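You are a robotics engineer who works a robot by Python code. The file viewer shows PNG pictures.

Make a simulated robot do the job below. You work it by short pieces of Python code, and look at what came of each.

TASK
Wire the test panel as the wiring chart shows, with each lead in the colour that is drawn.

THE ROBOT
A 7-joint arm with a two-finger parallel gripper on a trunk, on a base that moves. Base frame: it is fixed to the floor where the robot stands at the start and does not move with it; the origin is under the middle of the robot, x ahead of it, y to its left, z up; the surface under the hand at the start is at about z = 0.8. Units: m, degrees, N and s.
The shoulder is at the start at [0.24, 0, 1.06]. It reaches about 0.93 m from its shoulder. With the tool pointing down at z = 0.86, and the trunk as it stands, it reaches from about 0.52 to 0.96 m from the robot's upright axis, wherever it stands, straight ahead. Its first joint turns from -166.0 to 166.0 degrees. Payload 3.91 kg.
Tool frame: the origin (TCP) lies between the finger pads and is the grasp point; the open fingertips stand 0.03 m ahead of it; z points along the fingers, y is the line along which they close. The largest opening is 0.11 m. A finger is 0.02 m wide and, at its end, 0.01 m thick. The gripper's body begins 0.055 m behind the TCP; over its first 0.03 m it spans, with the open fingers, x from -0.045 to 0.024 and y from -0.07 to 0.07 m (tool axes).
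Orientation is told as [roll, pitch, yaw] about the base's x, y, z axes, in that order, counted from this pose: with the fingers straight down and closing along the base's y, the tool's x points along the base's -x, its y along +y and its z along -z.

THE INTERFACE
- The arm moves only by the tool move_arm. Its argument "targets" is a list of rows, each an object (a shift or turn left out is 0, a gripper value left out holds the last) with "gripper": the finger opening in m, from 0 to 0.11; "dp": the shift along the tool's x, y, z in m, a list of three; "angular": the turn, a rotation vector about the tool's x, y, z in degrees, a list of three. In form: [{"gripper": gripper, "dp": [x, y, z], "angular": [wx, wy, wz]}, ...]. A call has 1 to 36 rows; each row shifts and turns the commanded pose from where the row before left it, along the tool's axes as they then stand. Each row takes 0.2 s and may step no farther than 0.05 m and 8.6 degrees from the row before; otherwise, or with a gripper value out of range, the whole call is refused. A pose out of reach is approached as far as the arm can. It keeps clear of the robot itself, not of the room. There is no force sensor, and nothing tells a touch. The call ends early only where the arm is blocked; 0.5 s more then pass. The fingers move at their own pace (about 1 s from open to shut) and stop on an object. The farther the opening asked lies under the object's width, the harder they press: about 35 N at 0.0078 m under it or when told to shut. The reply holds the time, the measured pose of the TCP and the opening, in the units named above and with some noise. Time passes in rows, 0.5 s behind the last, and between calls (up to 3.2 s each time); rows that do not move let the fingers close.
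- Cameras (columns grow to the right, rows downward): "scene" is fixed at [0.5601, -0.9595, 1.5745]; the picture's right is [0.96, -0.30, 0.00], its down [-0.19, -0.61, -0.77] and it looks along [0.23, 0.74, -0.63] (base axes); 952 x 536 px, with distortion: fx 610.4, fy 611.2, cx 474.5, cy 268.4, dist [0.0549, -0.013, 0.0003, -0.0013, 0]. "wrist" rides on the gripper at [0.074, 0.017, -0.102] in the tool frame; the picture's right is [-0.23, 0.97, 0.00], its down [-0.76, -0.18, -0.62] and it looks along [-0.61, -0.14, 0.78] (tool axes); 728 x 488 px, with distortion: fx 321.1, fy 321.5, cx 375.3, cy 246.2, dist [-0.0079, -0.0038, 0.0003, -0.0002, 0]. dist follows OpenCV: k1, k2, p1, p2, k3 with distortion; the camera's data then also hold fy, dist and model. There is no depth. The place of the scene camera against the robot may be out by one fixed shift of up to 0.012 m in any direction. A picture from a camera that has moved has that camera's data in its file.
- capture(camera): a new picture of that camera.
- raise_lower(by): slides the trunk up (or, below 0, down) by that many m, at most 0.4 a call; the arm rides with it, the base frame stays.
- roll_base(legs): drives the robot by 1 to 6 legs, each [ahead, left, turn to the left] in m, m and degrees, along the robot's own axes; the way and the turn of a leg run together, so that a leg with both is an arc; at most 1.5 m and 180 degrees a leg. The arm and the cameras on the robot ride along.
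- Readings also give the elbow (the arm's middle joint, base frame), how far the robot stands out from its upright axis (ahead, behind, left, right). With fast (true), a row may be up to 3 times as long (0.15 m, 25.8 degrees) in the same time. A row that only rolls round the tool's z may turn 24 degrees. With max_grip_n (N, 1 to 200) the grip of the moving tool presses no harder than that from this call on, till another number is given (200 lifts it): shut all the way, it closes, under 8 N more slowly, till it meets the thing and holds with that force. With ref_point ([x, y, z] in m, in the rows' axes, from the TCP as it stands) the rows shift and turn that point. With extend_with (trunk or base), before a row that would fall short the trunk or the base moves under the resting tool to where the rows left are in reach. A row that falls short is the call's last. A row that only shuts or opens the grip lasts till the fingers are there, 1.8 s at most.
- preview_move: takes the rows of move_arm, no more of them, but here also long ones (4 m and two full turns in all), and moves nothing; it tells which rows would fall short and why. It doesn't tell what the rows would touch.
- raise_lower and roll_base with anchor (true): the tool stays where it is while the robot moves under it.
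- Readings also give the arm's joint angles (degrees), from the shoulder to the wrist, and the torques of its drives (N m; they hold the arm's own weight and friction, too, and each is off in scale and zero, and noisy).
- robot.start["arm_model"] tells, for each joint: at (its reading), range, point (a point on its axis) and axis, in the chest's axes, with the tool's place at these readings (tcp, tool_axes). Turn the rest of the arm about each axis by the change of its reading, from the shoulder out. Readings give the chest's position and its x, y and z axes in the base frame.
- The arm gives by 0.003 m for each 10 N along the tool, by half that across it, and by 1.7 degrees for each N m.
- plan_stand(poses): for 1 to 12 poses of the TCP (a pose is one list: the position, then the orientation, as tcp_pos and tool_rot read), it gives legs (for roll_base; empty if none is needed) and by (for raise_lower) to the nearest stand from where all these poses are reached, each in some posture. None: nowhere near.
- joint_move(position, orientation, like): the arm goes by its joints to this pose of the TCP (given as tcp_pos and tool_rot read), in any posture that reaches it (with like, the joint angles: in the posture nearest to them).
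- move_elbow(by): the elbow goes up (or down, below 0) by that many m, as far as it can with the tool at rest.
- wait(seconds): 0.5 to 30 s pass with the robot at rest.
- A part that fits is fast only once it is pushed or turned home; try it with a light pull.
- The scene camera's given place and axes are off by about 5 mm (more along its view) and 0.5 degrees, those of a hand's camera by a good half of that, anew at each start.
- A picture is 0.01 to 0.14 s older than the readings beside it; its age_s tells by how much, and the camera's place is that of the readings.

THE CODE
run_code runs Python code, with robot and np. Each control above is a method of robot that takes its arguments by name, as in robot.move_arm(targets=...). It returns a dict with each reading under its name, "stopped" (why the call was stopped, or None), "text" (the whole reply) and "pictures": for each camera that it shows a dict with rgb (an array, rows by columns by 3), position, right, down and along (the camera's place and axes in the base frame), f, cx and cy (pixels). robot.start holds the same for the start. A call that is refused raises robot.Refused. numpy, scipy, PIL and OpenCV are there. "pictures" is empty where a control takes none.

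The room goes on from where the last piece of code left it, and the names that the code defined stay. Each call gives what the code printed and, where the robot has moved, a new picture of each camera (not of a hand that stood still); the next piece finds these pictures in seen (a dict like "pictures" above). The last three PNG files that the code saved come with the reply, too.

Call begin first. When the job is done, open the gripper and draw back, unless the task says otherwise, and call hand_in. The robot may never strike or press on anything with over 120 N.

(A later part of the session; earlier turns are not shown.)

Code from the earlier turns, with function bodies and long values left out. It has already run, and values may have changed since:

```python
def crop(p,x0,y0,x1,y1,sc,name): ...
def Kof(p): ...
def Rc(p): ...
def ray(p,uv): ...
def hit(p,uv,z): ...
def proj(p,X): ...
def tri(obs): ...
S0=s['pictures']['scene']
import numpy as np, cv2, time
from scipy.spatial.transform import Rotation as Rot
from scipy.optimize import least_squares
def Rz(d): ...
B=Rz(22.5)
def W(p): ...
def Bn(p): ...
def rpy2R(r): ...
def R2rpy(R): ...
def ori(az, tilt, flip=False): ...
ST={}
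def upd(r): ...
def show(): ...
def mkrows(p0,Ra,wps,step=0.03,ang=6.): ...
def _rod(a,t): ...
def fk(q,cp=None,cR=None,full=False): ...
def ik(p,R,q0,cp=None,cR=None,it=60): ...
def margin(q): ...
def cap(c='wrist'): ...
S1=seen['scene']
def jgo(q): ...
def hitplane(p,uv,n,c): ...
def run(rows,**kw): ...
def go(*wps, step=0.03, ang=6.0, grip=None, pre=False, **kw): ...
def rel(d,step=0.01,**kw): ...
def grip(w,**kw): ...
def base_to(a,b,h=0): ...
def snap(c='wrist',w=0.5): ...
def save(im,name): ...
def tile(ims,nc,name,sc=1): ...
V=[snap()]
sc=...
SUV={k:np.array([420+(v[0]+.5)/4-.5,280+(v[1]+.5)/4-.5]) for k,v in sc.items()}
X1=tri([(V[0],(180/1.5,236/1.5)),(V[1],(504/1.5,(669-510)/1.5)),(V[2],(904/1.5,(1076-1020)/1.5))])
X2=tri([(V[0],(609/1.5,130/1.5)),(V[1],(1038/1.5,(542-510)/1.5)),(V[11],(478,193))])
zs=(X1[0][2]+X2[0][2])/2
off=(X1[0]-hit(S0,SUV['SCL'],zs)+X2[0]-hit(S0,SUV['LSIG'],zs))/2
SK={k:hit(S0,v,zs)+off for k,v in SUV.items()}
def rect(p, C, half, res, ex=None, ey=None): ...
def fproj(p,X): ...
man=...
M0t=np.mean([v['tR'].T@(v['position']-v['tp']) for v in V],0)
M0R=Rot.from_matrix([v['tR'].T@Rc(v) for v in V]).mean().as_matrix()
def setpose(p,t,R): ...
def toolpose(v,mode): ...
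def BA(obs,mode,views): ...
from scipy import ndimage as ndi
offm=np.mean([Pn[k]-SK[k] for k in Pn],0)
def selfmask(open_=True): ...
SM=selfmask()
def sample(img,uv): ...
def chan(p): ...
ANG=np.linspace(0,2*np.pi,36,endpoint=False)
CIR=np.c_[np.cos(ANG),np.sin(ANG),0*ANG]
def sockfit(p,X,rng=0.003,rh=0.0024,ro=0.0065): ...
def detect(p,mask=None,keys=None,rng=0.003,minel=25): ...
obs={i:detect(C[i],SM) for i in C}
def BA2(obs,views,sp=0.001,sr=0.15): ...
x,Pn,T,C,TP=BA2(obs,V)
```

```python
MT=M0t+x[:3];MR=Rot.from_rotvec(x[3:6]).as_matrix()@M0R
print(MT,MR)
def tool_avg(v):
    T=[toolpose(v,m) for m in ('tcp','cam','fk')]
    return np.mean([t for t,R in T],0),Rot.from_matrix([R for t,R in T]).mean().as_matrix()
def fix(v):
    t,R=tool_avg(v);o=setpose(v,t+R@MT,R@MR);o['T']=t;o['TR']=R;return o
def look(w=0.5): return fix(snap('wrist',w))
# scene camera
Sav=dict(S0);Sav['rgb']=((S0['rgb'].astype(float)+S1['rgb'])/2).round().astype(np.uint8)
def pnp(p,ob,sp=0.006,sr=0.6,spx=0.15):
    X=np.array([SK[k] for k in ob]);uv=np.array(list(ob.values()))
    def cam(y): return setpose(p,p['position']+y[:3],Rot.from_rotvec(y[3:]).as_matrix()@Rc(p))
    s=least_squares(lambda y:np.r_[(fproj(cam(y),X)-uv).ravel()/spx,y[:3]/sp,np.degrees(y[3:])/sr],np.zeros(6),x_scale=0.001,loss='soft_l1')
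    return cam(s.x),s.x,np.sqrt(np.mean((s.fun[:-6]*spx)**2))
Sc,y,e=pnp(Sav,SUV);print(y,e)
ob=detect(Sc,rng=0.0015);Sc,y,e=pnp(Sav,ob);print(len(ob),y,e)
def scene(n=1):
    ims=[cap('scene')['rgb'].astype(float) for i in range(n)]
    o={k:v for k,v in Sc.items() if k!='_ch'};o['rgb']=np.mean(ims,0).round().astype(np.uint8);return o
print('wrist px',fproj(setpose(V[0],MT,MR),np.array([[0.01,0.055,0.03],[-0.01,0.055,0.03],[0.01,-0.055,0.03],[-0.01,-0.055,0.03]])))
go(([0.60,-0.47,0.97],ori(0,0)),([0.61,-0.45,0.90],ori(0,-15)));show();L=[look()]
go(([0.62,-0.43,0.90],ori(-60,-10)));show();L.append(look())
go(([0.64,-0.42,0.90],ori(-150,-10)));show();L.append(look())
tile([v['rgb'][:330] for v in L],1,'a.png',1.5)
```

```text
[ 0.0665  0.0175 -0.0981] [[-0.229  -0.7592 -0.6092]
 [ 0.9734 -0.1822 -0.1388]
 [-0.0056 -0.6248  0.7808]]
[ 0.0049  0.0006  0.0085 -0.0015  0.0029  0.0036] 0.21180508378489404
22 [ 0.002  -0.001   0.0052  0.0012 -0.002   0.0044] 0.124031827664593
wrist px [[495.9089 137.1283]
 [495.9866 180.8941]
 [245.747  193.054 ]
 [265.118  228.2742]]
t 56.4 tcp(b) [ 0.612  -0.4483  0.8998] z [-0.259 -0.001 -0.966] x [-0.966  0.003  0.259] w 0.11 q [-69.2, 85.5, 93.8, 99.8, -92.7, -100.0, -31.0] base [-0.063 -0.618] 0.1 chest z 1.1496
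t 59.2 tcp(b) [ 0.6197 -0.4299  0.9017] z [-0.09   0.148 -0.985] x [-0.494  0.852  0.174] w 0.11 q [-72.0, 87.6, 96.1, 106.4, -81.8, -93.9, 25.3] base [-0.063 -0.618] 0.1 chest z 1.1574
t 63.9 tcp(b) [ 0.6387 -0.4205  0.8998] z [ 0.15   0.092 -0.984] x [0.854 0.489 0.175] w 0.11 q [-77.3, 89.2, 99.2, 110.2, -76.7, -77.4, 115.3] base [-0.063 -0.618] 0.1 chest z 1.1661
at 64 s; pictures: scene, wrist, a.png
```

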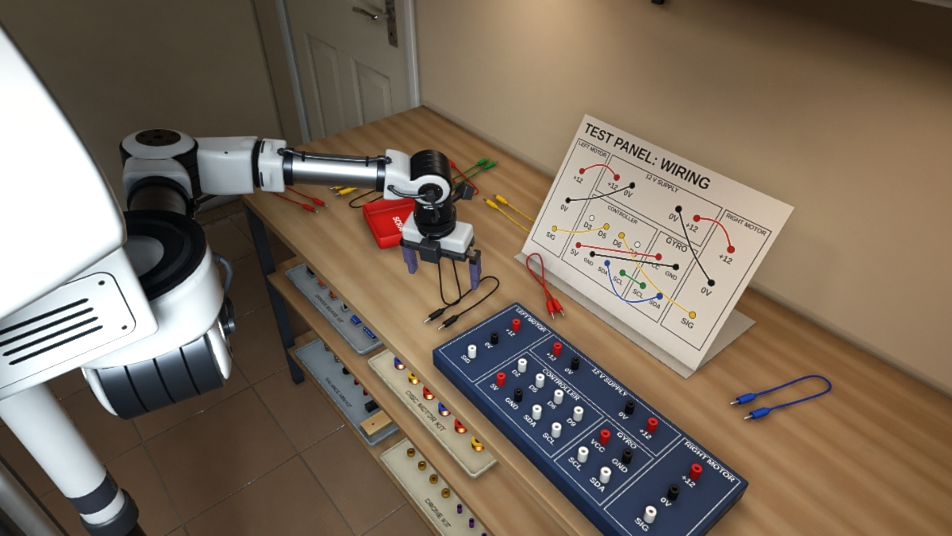

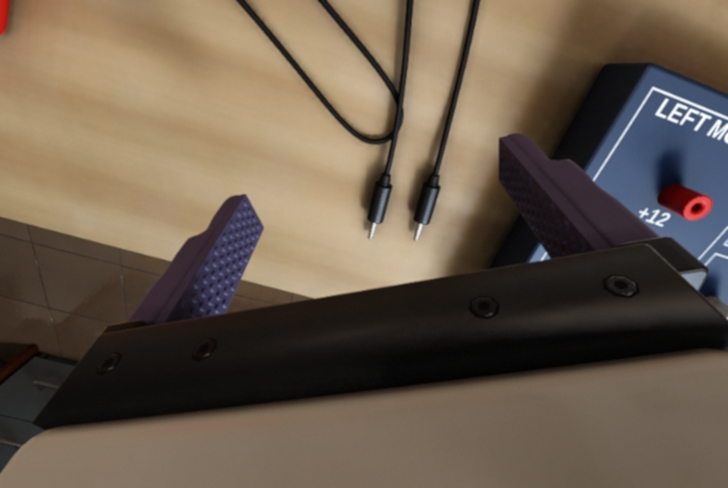

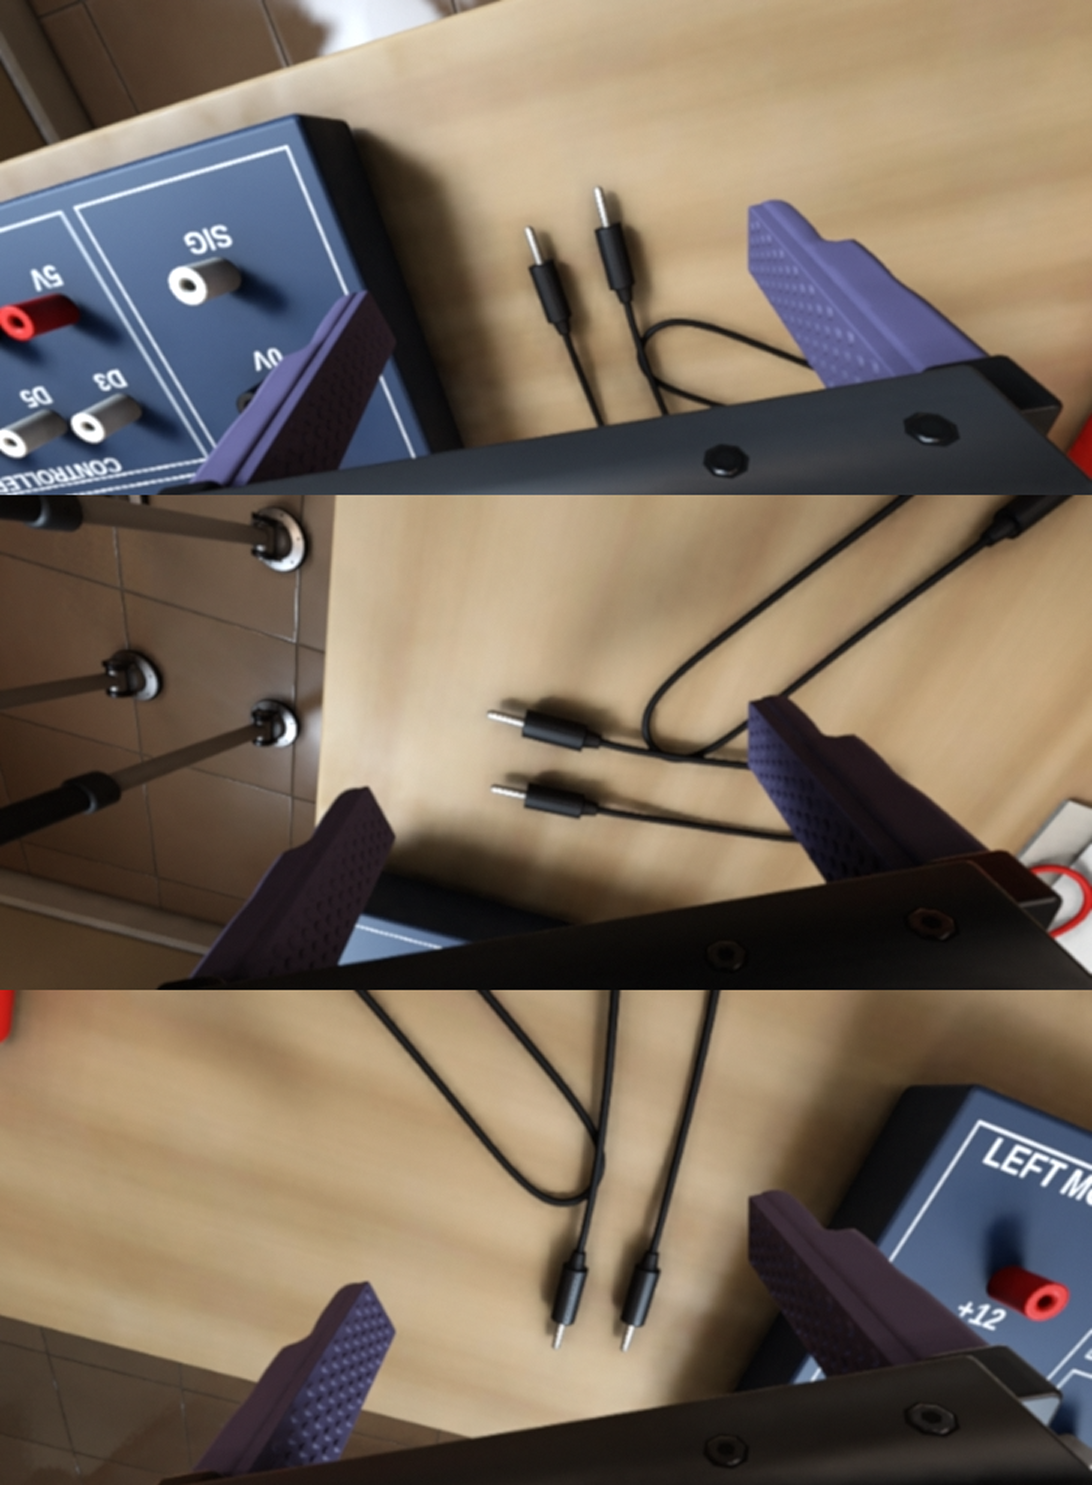

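```python
def u15(x,y,i): return ((x+.5)/1.5-.5,(y-495*i+.5)/1.5-.5)
for nm,pts in dict(tip1=[(599,187),(488,714),(556,1348)],tip2=[(530,227),(491,789),(624,1351)],rear1=[(627,302),(600,743),(581,1252)],rear2=[(565,335),(598,810),(654,1252)]).items():
    X,e=tri([(L[i],u15(*pts[i],i)) for i in range(3)]);print(nm,Bn(X),e)
def grid(im,C,half,res,step=0.01):
    im=im.copy();n=int(round(half/res));c=Bn(C)
    for a in np.arange(np.ceil((c[0]-half)/step),np.floor((c[0]+half)/step)+1)*step:
        y=int(round(n-(a-c[0])/res));cv2.line(im,(0,y),(8,y),(255,255,0),1);cv2.putText(im,'%.2f'%a,(10,y+4),0,0.35,(255,255,0),1)
    for b in np.arange(np.ceil((c[1]-half)/step),np.floor((c[1]+half)/step)+1)*step:
        xx=int(round(n-(b-c[1])/res));cv2.line(im,(xx,0),(xx,8),(255,255,0),1);cv2.putText(im,'%.2f'%abs(b),(xx-13,20),0,0.35,(255,255,0),1)
    return im
Cc=W([0.615,-0.455,0.8055])
tile([grid(rect(v,Cc,0.035,0.00015),Cc,0.035,0.00015) for v in L],3,'a.png')
# table height and panel-top height by photo-consistency
def ncc_z(a,b,Cb,half,zs):
    out=[]
    for z in zs:
        I=[rect(v,W([Cb[0],Cb[1],z]),half,0.0004).astype(float).sum(2) for v in (a,b)]
        I=[ndi.gaussian_filter(i,1.5)-ndi.gaussian_filter(i,12) for i in I]
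        out.append(np.corrcoef(I[0][10:-10,10:-10].ravel(),I[1][10:-10,10:-10].ravel())[0,1])
    j=np.argmax(out);return zs[j],out[j]
print('table',ncc_z(L[0],L[1],(0.57,-0.40),0.03,np.arange(0.79,0.81,0.0005)),ncc_z(L[2],L[1],(0.60,-0.39),0.03,np.arange(0.79,0.81,0.0005)))
print('panel',ncc_z(C[1],C[6],(0.65,-0.71),0.014,np.arange(0.82,0.85,0.0003)))
Cc=W([0.80,-0.45,0.803]);im=rect(Sc,Cc,0.56,0.0008);save(grid(im,Cc,0.56,0.0008,0.05)[250:1100],'b.png')
```

```text
tip1 [ 0.5855 -0.4312  0.8054] [array([-1.1,  0.3]), array([0. , 0.3]), array([-1.1, -0.2])]
tip2 [ 0.5943 -0.4622  0.8066] [array([-1.1,  0.4]), array([ 0.3, -0.1]), array([-0.9, -0. ])]
rear1 [ 0.6338 -0.4282  0.8075] [array([-0.5, -0.2]), array([0.1, 0.8]), array([-1.1, -0.4])]
rear2 [ 0.6431 -0.4577  0.807 ] [array([ 0. , -0.5]), array([-0.1,  1.2]), array([-0.8, -0.6])]
table (np.float64(0.7974999999999992), np.float64(0.9673007574782005)) (np.float64(0.7984999999999991), np.float64(0.9450940727482838))
panel (np.float64(0.8391999999999978), np.float64(0.9715688604012975))
at 64 s; pictures: a.png, b.png
```

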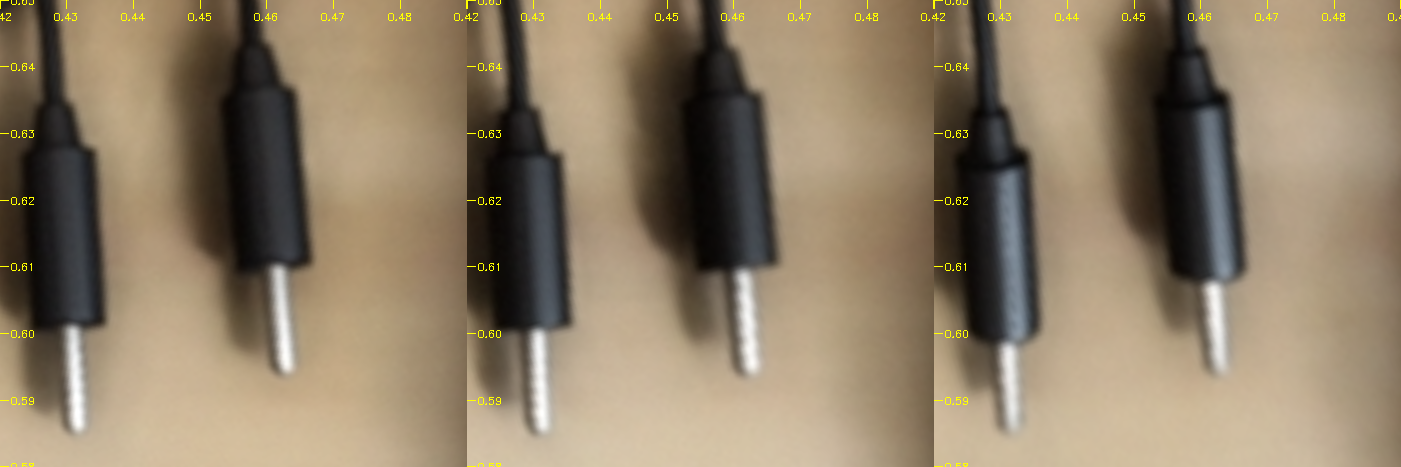

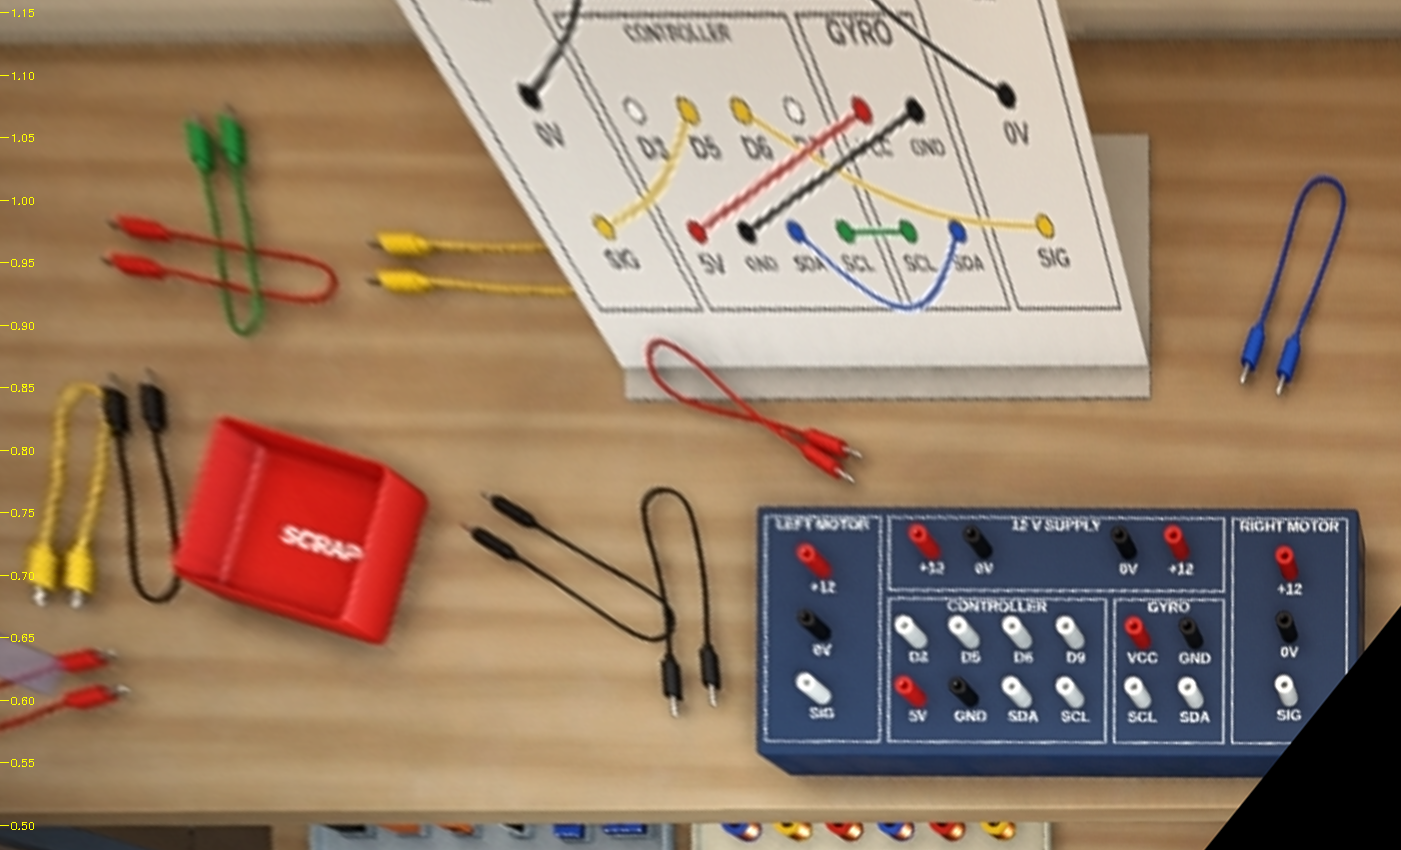

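```python
from scipy.optimize import minimize
ZT=0.800;ZP=0.839;ZS=0.8569;RB=0.0055;LB=0.026;LP=0.016;RP=0.002
UP=np.array([0,0,1.])
def unit(v): return v/np.linalg.norm(v)
def plug_edges(p,F,d,smax=0.025,rear=True):
    v=unit(F-p['position']);n=unit(np.cross(d,v));dp=unit(d-(d@v)*v);m=np.cross(n,d);m=m if m@dp>0 else -m
    P=[];N=[];Wt=[]
    for sg in (1,-1):
        for s in np.linspace(0.001,smax,10): P.append(F-s*d+sg*RB*n);N.append(sg*n);Wt.append(1)
        for s in np.linspace(0.004,0.013,6): P.append(F+s*d+sg*RP*n);N.append(sg*n);Wt.append(.7)
    for ph in np.radians([40,65,90,115,140]):
        u=np.cos(ph)*n+np.sin(ph)*dp;P.append(F+(LP-RP)*d+RP*u);N.append(u);Wt.append(.7)
    k=abs(d@v)
    for ph in np.radians([25,35,45,55,125,135,145,155]):
        P.append(F+RB*(np.cos(ph)*n+np.sin(ph)*m));N.append(unit(np.cos(ph)*k*n+np.sin(ph)*dp));Wt.append(1.3)
        if rear and abs(np.cos(ph))>0.65: P.append(F-LB*d+RB*(np.cos(ph)*n-np.sin(ph)*m));N.append(unit(np.cos(ph)*k*n-np.sin(ph)*dp));Wt.append(1)
    P=np.array(P);uv=fproj(p,P);nn=fproj(p,P+0.0005*np.array(N))-uv
    return uv,nn/np.linalg.norm(nn,axis=1,keepdims=True),np.array(Wt)
def edge_score(p,F,d,dl=0.7,**kw):
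    uv,n,w=plug_edges(p,F,d,**kw);ch=chan(p);U=np.r_[uv+dl*n,uv-dl*n];k=len(uv)
    I=np.array([sample(c,U) for c in ch]);I=np.sqrt(np.maximum(I,0)+10)*16
    g=np.sqrt(((I[:,:k]-I[:,k:])**2).mean(0))
    return (g**0.7*w).sum()/w.sum()
def dirv(az,el=0): return W([np.cos(np.radians(az))*np.cos(np.radians(el)),np.sin(np.radians(az))*np.cos(np.radians(el)),np.sin(np.radians(el))])
def azof(d): b=Bn(d);return np.degrees(np.arctan2(b[1],b[0]))
def fit_flat(ps,Fb,az,z=None,rng=0.004,ra=8,free=False):
    z=ZT+RB if z is None else z
    def un(x): return W([Fb[0]+x[0]*1e-3,Fb[1]+x[1]*1e-3,z+(x[3]*1e-3 if len(x)>3 else 0)]),dirv(az+x[2],x[4] if len(x)>3 else 0)
    def f(x,dl=0.7): return -sum(edge_score(p,*un(x),dl=dl) for p in ps)/len(ps)
    g=np.arange(-rng*1e3,rng*1e3+.1,1.);c=[(f((a,b,t),1.6),(a,b,t)) for a in g for b in g for t in np.linspace(-ra,ra,3)];c.sort()
    best=None
    for _,x0 in c[:3]:
        s=minimize(f,x0,method='Nelder-Mead',options=dict(initial_simplex=np.r_[[x0],x0+np.diag([.7,.7,3])],xatol=.02,fatol=1e-3))
        if best is None or s.fun<best.fun: best=s
    if free:
        x0=np.r_[best.x,0,0];best=minimize(f,x0,method='Nelder-Mead',options=dict(initial_simplex=np.r_[[x0],x0+np.diag([.5,.5,2,1,3])],xatol=.02,fatol=1e-3))
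    F,d=un(best.x);print('plug front',Bn(F),'az %.1f el %.1f score %.1f'%(azof(d),np.degrees(np.arcsin(d[2])),-best.fun));return F,d
def zoom(p,X,half=40,sc=6,plugs=(),marks=(),gamma=1,rot=False,**kw):
    c=np.round(fproj(p,X)).astype(int);im=cv2.copyMakeBorder(p['rgb'],400,400,400,400,cv2.BORDER_CONSTANT)
    c=np.clip(c,-300,[im.shape[1]-500,im.shape[0]-500])
    a=im[c[1]-half+400:c[1]+half+400,c[0]-half+400:c[0]+half+400];a=cv2.resize(a,None,fx=sc,fy=sc,interpolation=cv2.INTER_CUBIC)
    if gamma!=1: a=(255*(a/255.)**gamma).astype(np.uint8)
    def px(u): return tuple(np.round((u-c+half+.5)*sc-.5).astype(int).tolist())
    for F,d in plugs:
        for u in plug_edges(p,F,d,**kw)[0]: cv2.circle(a,px(u),1,(0,255,0),-1)
    for m in marks:
        for u in fproj(p,np.array(m).reshape(-1,3)): cv2.circle(a,px(u),1,(255,0,255),-1)
    return a[::-1,::-1].copy() if rot else a
t=time.time()
F1,d1=fit_flat(L,(0.601,-0.430),184,free=True);F2,d2=fit_flat(L,(0.610,-0.461),186,free=True);print(time.time()-t)
tile([zoom(v,(F1+F2)/2,60,4,[(F1,d1),(F2,d2)]) for v in L],3,'a.png')
def pick_pose(F,d,t=50,s=0.016,below=0.0045):
    t=np.radians(t);up=unit(UP-(UP@d)*d);z=-np.cos(t)*up+np.sin(t)*d;x=np.sin(t)*up+np.cos(t)*d;R=np.stack([x,np.cross(z,x),z],1)
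    return F-s*d-below*up-R@np.array([-0.01,0,0.03]),R
pp,Rp=pick_pose(F1,d1);print(Bn(pp))
go((Bn(pp)+[0,0,0.09],ori(5,0)),(Bn(pp)+[0,0,0.04],Rp),(Bn(pp),Rp),pre=True,ang=8.5)
```

```text
plug front [ 0.601  -0.4301  0.8044] az -176.8 el -3.0 score 11.1
plug front [ 0.6099 -0.461   0.8043] az -174.7 el -1.9 score 11.2
8.391401290893555
[ 0.6323 -0.4284  0.8285]
every row is in reach
at 64 s; pictures: scene, wrist, a.png
```

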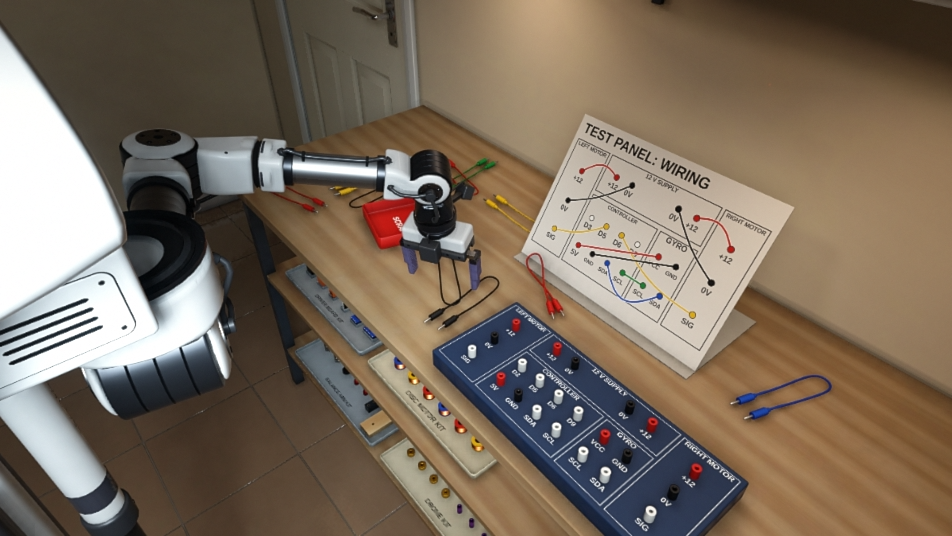

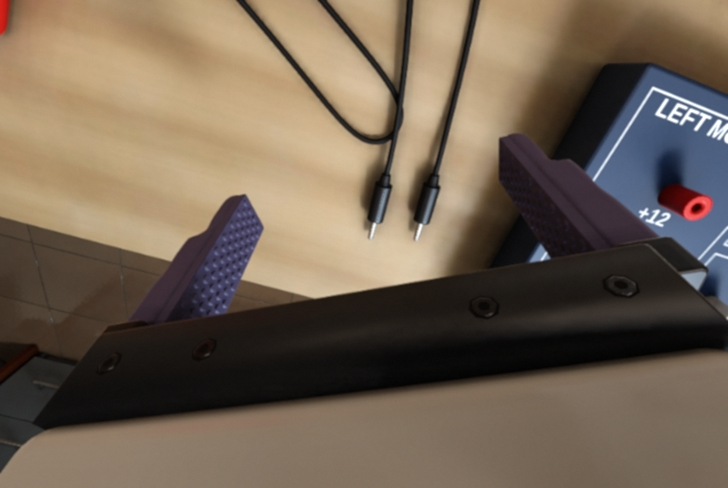

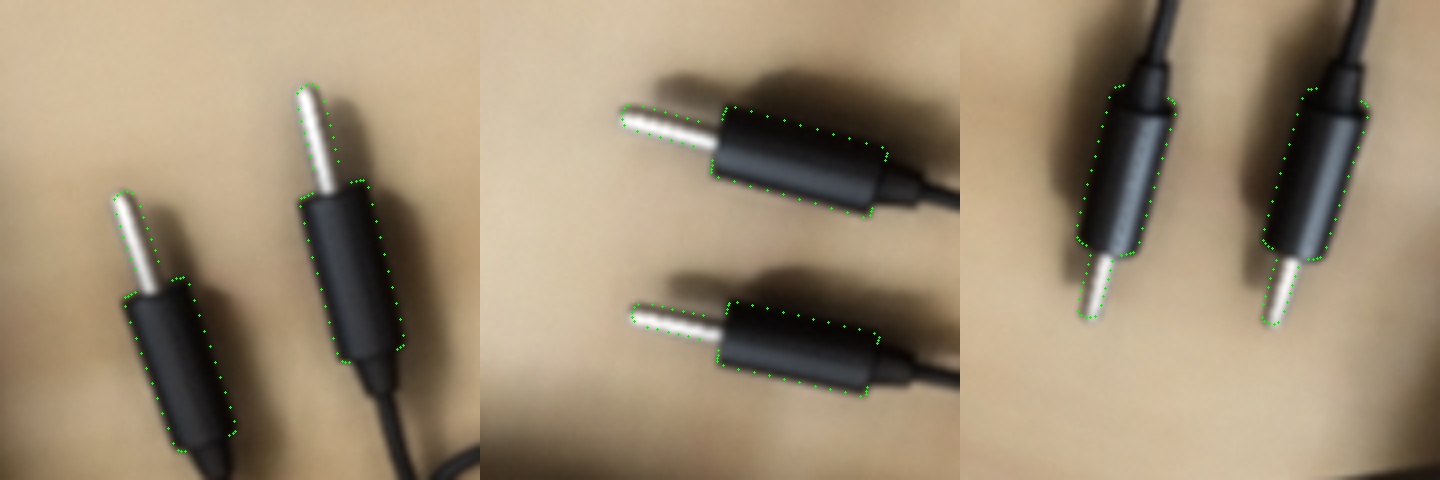

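```python
F1[2]=0.805;d1=dirv(azof(d1))
pp,Rp=pick_pose(F1,d1)
go((Bn(pp)+[0,0,0.11],ori(-70,0)),(Bn(pp)+[0,0,0.10],ori(3,-10)),ang=8,grip=0.022);show()
go((Bn(pp)+[0,0,0.03],Rp));show();print(Bn(ST['r']['elbow']))
v=look();F1,d1=fit_flat([v],Bn(F1),azof(d1),z=0.805,rng=0.002)
tile([zoom(v,F1,80,4,[(F1,d1)],[v['T']+v['TR']@np.array([sx*0.01,sy*0.011,0.03]) for sx in (1,-1) for sy in (1,-1)])],1,'a.png')
```

```text
t 69.1 tcp(b) [ 0.6324 -0.4289  0.9277] z [-0.175 -0.009 -0.985] x [-0.983 -0.052  0.175] w 0.0223 q [-70.1, 87.3, 93.0, 97.7, -92.0, -95.9, -30.8] base [-0.063 -0.618] 0.1 chest z 1.1659
t 71.5 tcp(b) [ 0.6355 -0.4264  0.8555] z [-0.758 -0.045 -0.651] x [-0.65  -0.034  0.759] w 0.0223 q [-43.1, 89.7, 120.8, 57.4, -118.7, -112.6, -13.0] base [-0.063 -0.618] 0.1 chest z 1.156
[ 0.4609 -0.3938  1.1373]
plug front [ 0.5994 -0.4295  0.805 ] az -177.0 el 0.0 score 10.3
at 72 s; pictures: scene, wrist, a.png
```

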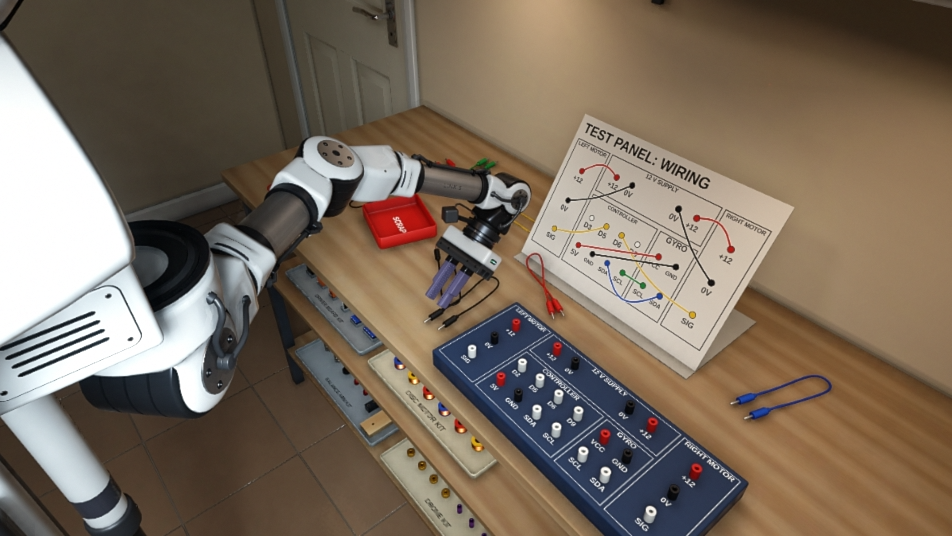

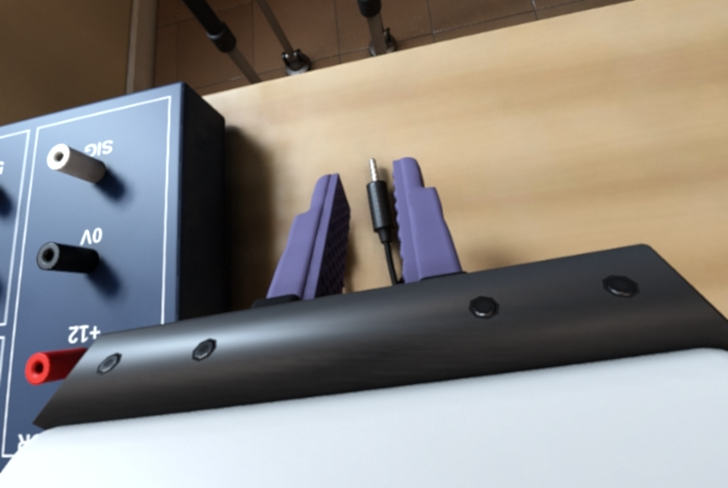

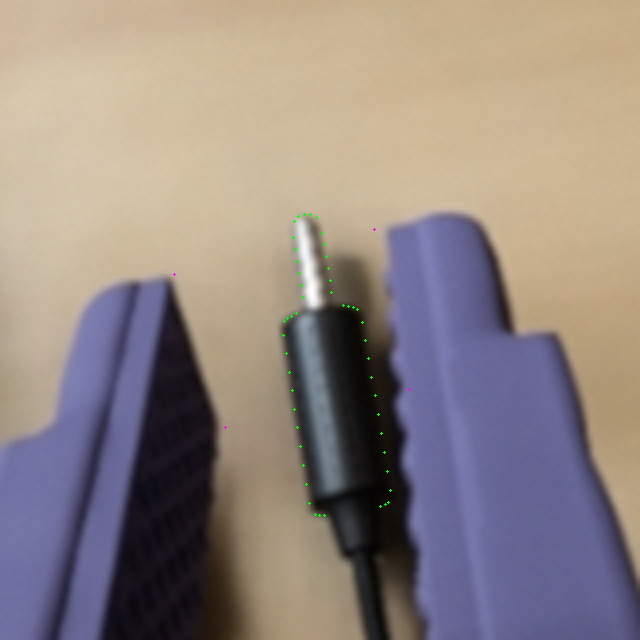

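```python
def mv(v,p,R=None,step=0.01,ang=4,**kw):
    # move from the averaged pose of view v to base position p
    return run(mkrows(v['T'],v['TR'],[(p,R)],step,ang),**kw)
def err(v,p,R): print('err mm',(Bn(v['T']-p)*1000).round(1),'deg',np.degrees(Rot.from_matrix(v['TR']@R.T).as_rotvec()).round(2),'w',v['r']['width'],'tq',v['r']['joint torques'])
def corners(v,w=None):
    w=v['r']['width'] if w is None else w
    return [v['T']+v['TR']@np.array([sx*0.01,sy*w/2,0.03]) for sx in (1,-1) for sy in (1,-1)]
show();err(v,pp+[0,0,0.03],Rp)
pp,Rp=pick_pose(F1,d1)
mv(v,pp+[0,0,0.008],Rp);v=look();err(v,pp+[0,0,0.008],Rp);show()
F1b,d1b=fit_flat([v],Bn(F1),azof(d1),z=0.805,rng=0.002)
im1=zoom(v,F1,60,5,[(F1b,d1b)],corners(v))
pp,Rp=pick_pose((F1+F1b)/2,unit(d1+d1b))
mv(v,pp,Rp,step=0.003);v=look();err(v,pp,Rp);show()
sv=scene()
tile([im1,zoom(v,F1,60,5,[(F1b,d1b)],corners(v)),zoom(sv,F1,30,10,[(F1b,d1b)],corners(v))],3,'a.png')
```

```text
t 72.0 tcp(b) [ 0.6355 -0.4262  0.8556] z [-0.758 -0.045 -0.651] x [-0.65  -0.034  0.759] w 0.0223 q [-43.2, 89.7, 120.8, 57.4, -118.7, -112.6, -13.0] base [-0.063 -0.618] 0.1 chest z 1.156
err mm [ 2.2  1.3 -1.6] deg [ 0.05 -0.53  0.04] w 0.0223 tq [-0.19, 20.69, -5.18, -1.67, -0.15, -0.88, -0.09]
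err mm [ 0.3 -1.   0.5] deg [-0.28  0.13 -0.5 ] w 0.0223 tq [-0.19, 20.67, -5.09, -1.78, -0.14, -0.9, -0.08]
t 73.4 tcp(b) [ 0.6313 -0.4287  0.8357] z [-0.769 -0.034 -0.639] x [-0.638 -0.026  0.769] w 0.0223 q [-42.4, 87.4, 121.2, 55.9, -117.2, -112.1, -12.1] base [-0.063 -0.618] 0.1 chest z 1.156
plug front [ 0.5989 -0.4303  0.805 ] az -177.1 el 0.0 score 9.8
err mm [-1.3 -1.3  1. ] deg [ 0.17 -0.05  0.22] w 0.0223 tq [-0.21, 20.19, -4.83, -1.95, -0.15, -0.89, -0.06]
t 75.5 tcp(b) [ 0.6307 -0.4298  0.828 ] z [-0.764 -0.042 -0.644] x [-0.643 -0.038  0.765] w 0.0223 q [-42.7, 86.8, 121.2, 56.0, -116.8, -111.4, -12.8] base [-0.063 -0.618] 0.1 chest z 1.156
at 76 s; pictures: scene, wrist, a.png
```

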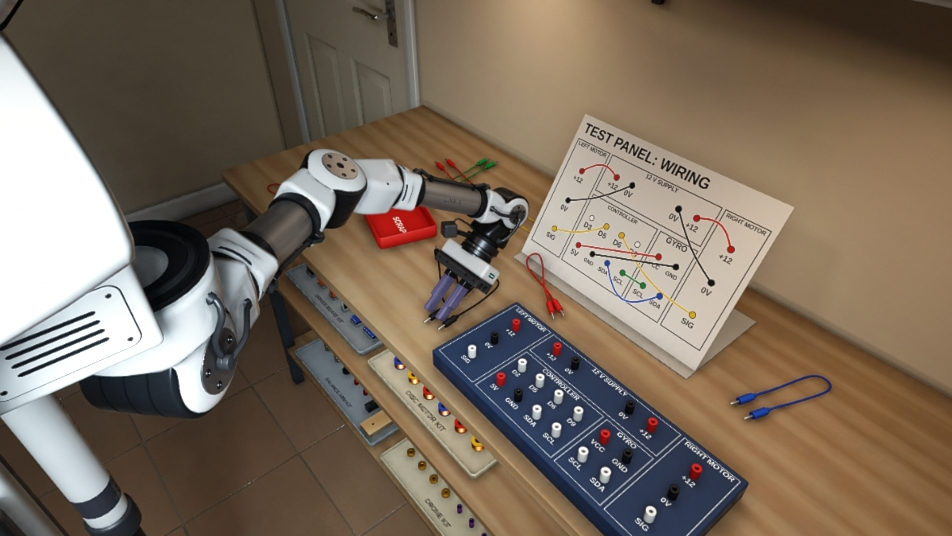

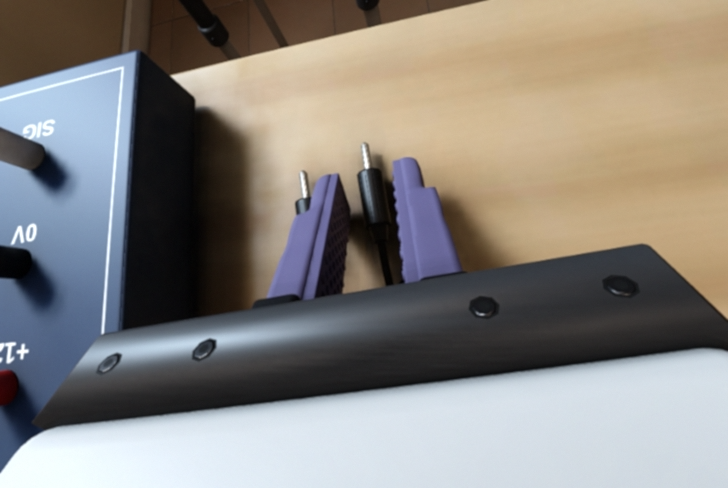

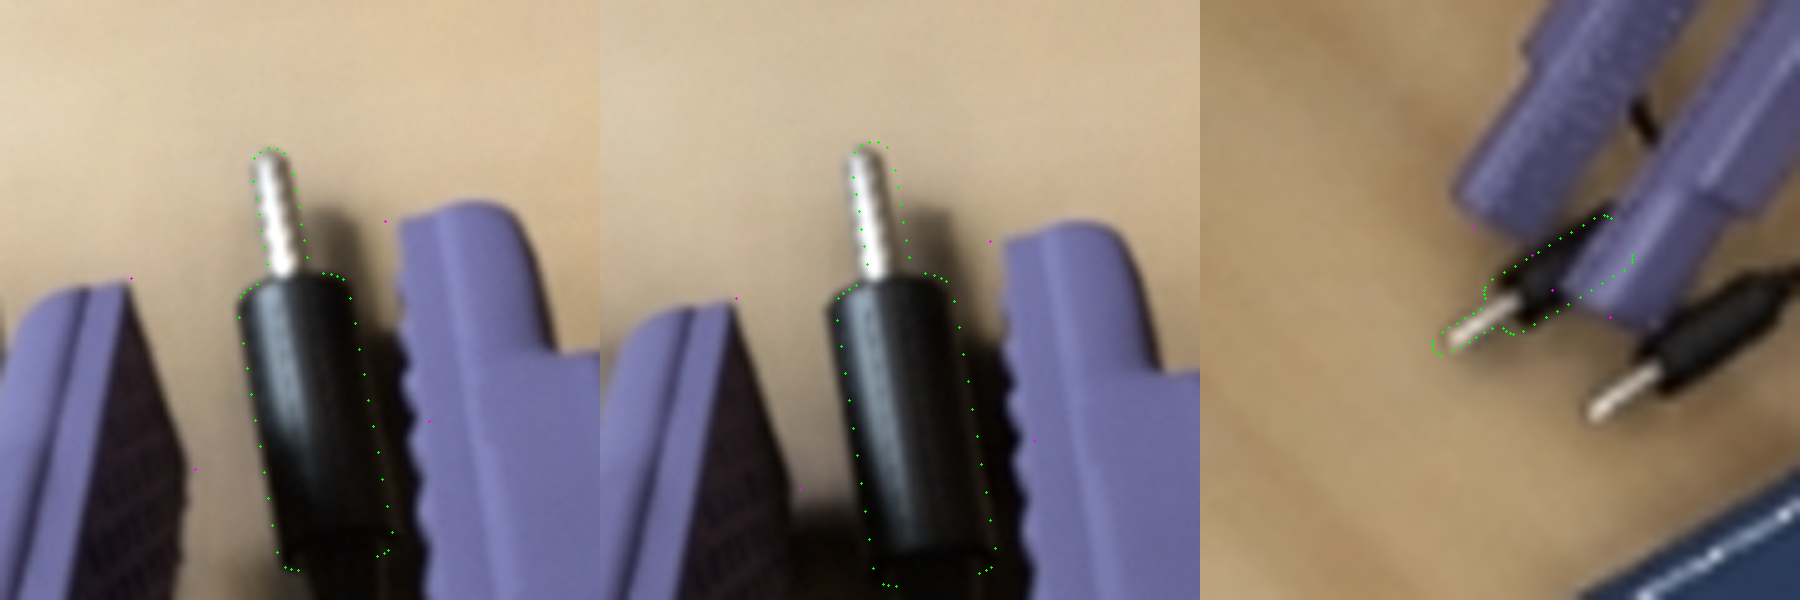

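```python
rel([0.001,0.0005,-0.001]);v=look();err(v,pp,Rp)
Fa,da=fit_flat([v],Bn(F1),azof(d1),z=0.805,rng=0.002)
im1=zoom(v,F1,60,5,[(Fa,da)],corners(v));v0=v
grip(0.0);v=look();err(v,pp,Rp)
im2=zoom(v,F1,60,5,[(Fa,da)],corners(v));v1=v
Ft=v0['TR'].T@(Fa-v0['T']);dt=v0['TR'].T@da;print(Ft,dt)
rel([0,0,0.03]);v=look();err(v,pp,Rp)
def inh(v): return v['T']+v['TR']@Ft,v['TR']@dt
im3=zoom(v,inh(v)[0],60,5,[inh(v)],corners(v))
tile([im1,im2,im3],3,'a.png')
```

```text
err mm [-0.4  0.7 -0.6] deg [ 0.14 -0.06  0.21] w 0.0222 tq [-0.09, 20.26, -4.97, -1.64, -0.16, -0.85, -0.11]
plug front [ 0.5994 -0.4305  0.805 ] az -176.9 el 0.0 score 8.4
err mm [-0.3  0.8 -0.6] deg [ 0.14 -0.06  0.21] w 0.0104 tq [-0.3, 20.0, -4.7, -1.68, -0.15, -0.87, -0.05]
[ 0.004  -0.0013  0.0385] [0.6443 0.0016 0.7648]
err mm [ 0.3 -0.4 29.1] deg [ 0.17 -0.03  0.18] w 0.0104 tq [-0.36, 19.88, -5.23, -1.68, -0.13, -0.94, -0.03]
at 80 s; pictures: scene, wrist, a.png
```

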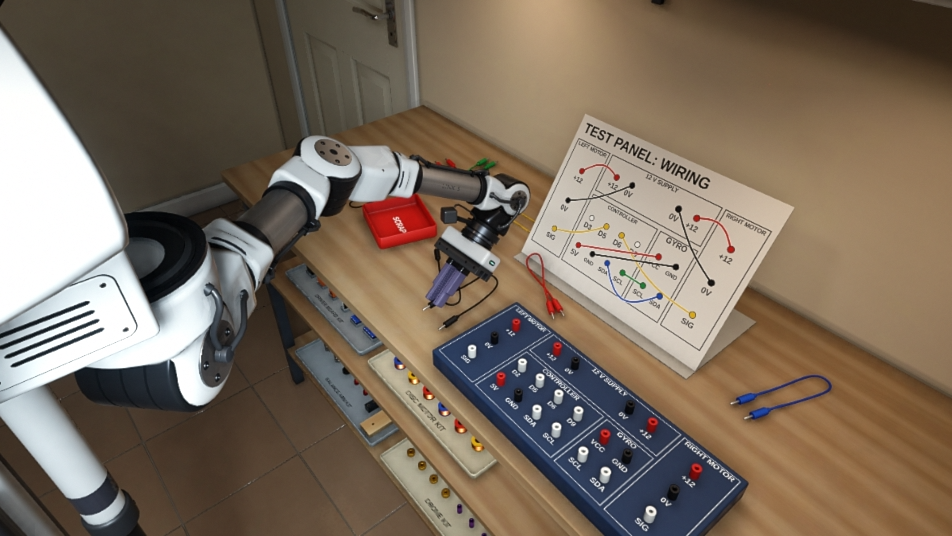

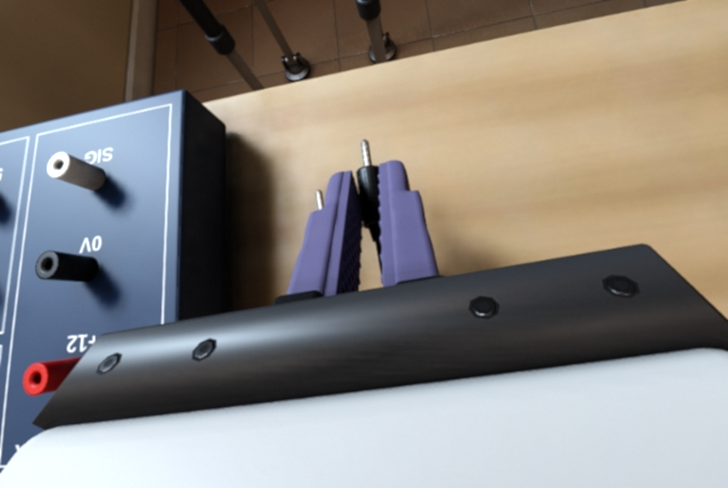

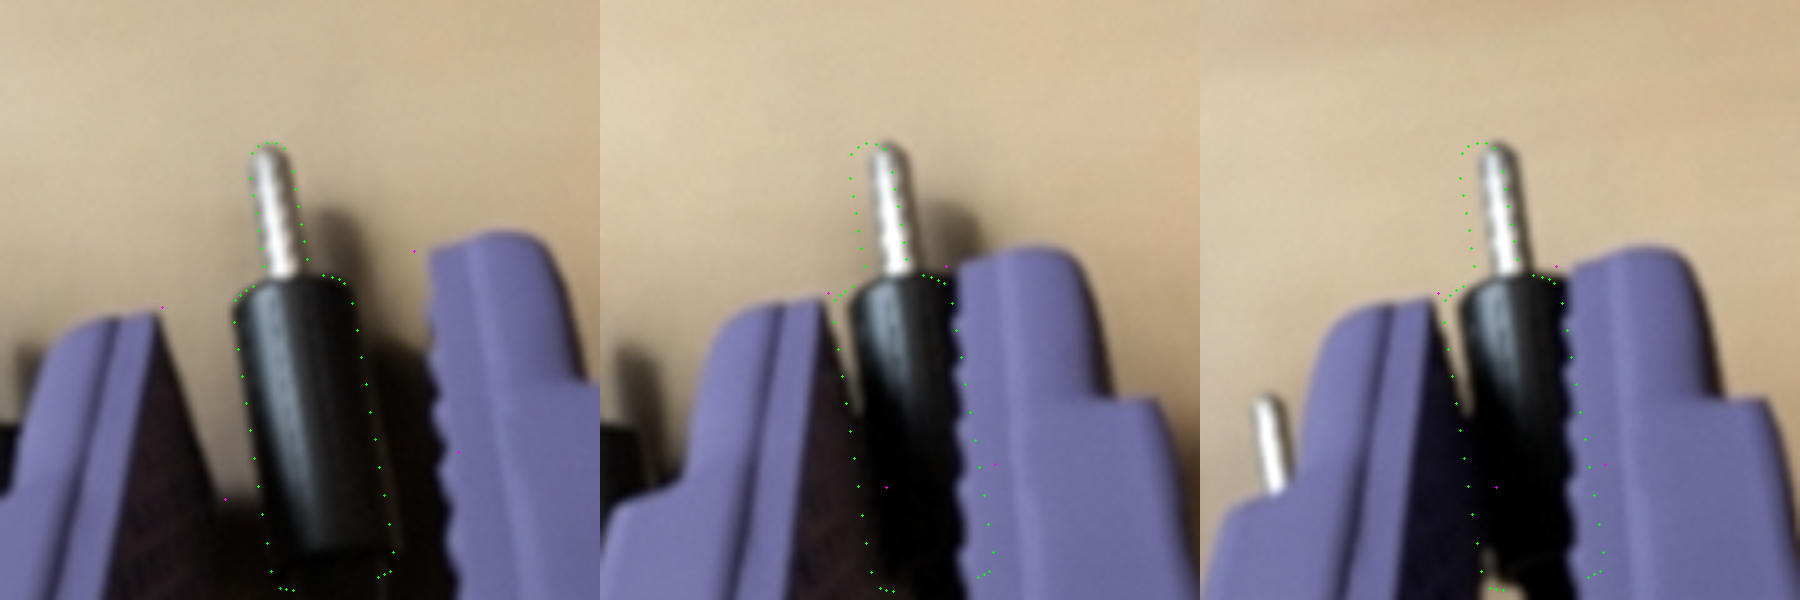

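```python
def ins_R(az,dt):
    a=np.degrees(np.arctan2(dt[0],dt[2]));R=ori(az,a);d=R@dt
    ax=np.cross(d,-UP);return Rot.from_rotvec(ax).as_matrix()@R
def ins_pose(k,az,h,Ft,dt):
    R=ins_R(az,dt);S=SK[k] if isinstance(k,str) else k
    return S+(h+LP)*UP-R@Ft,R
Ft[1]=0.0002;dt[1]=0;dt=unit(dt)
go(([0.63,-0.45,0.92],ori(3,-30)),([0.62,-0.48,0.94],ori(-20,10)),step=0.015,ang=5);show()
sv1=scene()
pi,Ri=ins_pose('L0',-35,0.015,Ft,dt)
go((Bn(pi)+[0,0.03,0.02],Ri),(Bn(pi),Ri),step=0.015,ang=5);v=look();err(v,pi,Ri);show();print(Bn(ST['r']['elbow']))
sv=scene(2)
tile([zoom(sv1,W([0.63,-0.5,0.86]),100,3),zoom(sv,W([0.63,-0.5,0.86]),100,3),zoom(v,inh(v)[0],100,3,[inh(v)],[SK[k]+0.0065*CIR for k in SK],rot=True)],3,'a.png')
```

```text
t 83.0 tcp(b) [ 0.6203 -0.4785  0.9406] z [ 0.159 -0.06  -0.985] x [-0.927  0.335 -0.17 ] w 0.0104 q [-77.5, 102.3, 99.8, 117.1, -93.5, -66.4, -18.8] base [-0.063 -0.618] 0.1 chest z 1.1554
err mm [-0.6 -0.6 -0.4] deg [ 0.14 -0.15 -0.02] w 0.0104 tq [0.06, 11.72, -7.43, 1.37, 0.12, 0.76, -0.05]
t 86.1 tcp(b) [ 0.6112 -0.5626  0.9199] z [ 0.531 -0.369 -0.763] x [-0.624  0.439 -0.647] w 0.0104 q [-87.8, 87.9, 101.4, 132.2, -71.2, -43.6, -14.5] base [-0.063 -0.618] 0.1 chest z 1.1455
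[ 0.2283 -0.2593  1.1253]
at 86 s; pictures: scene, wrist, a.png
```

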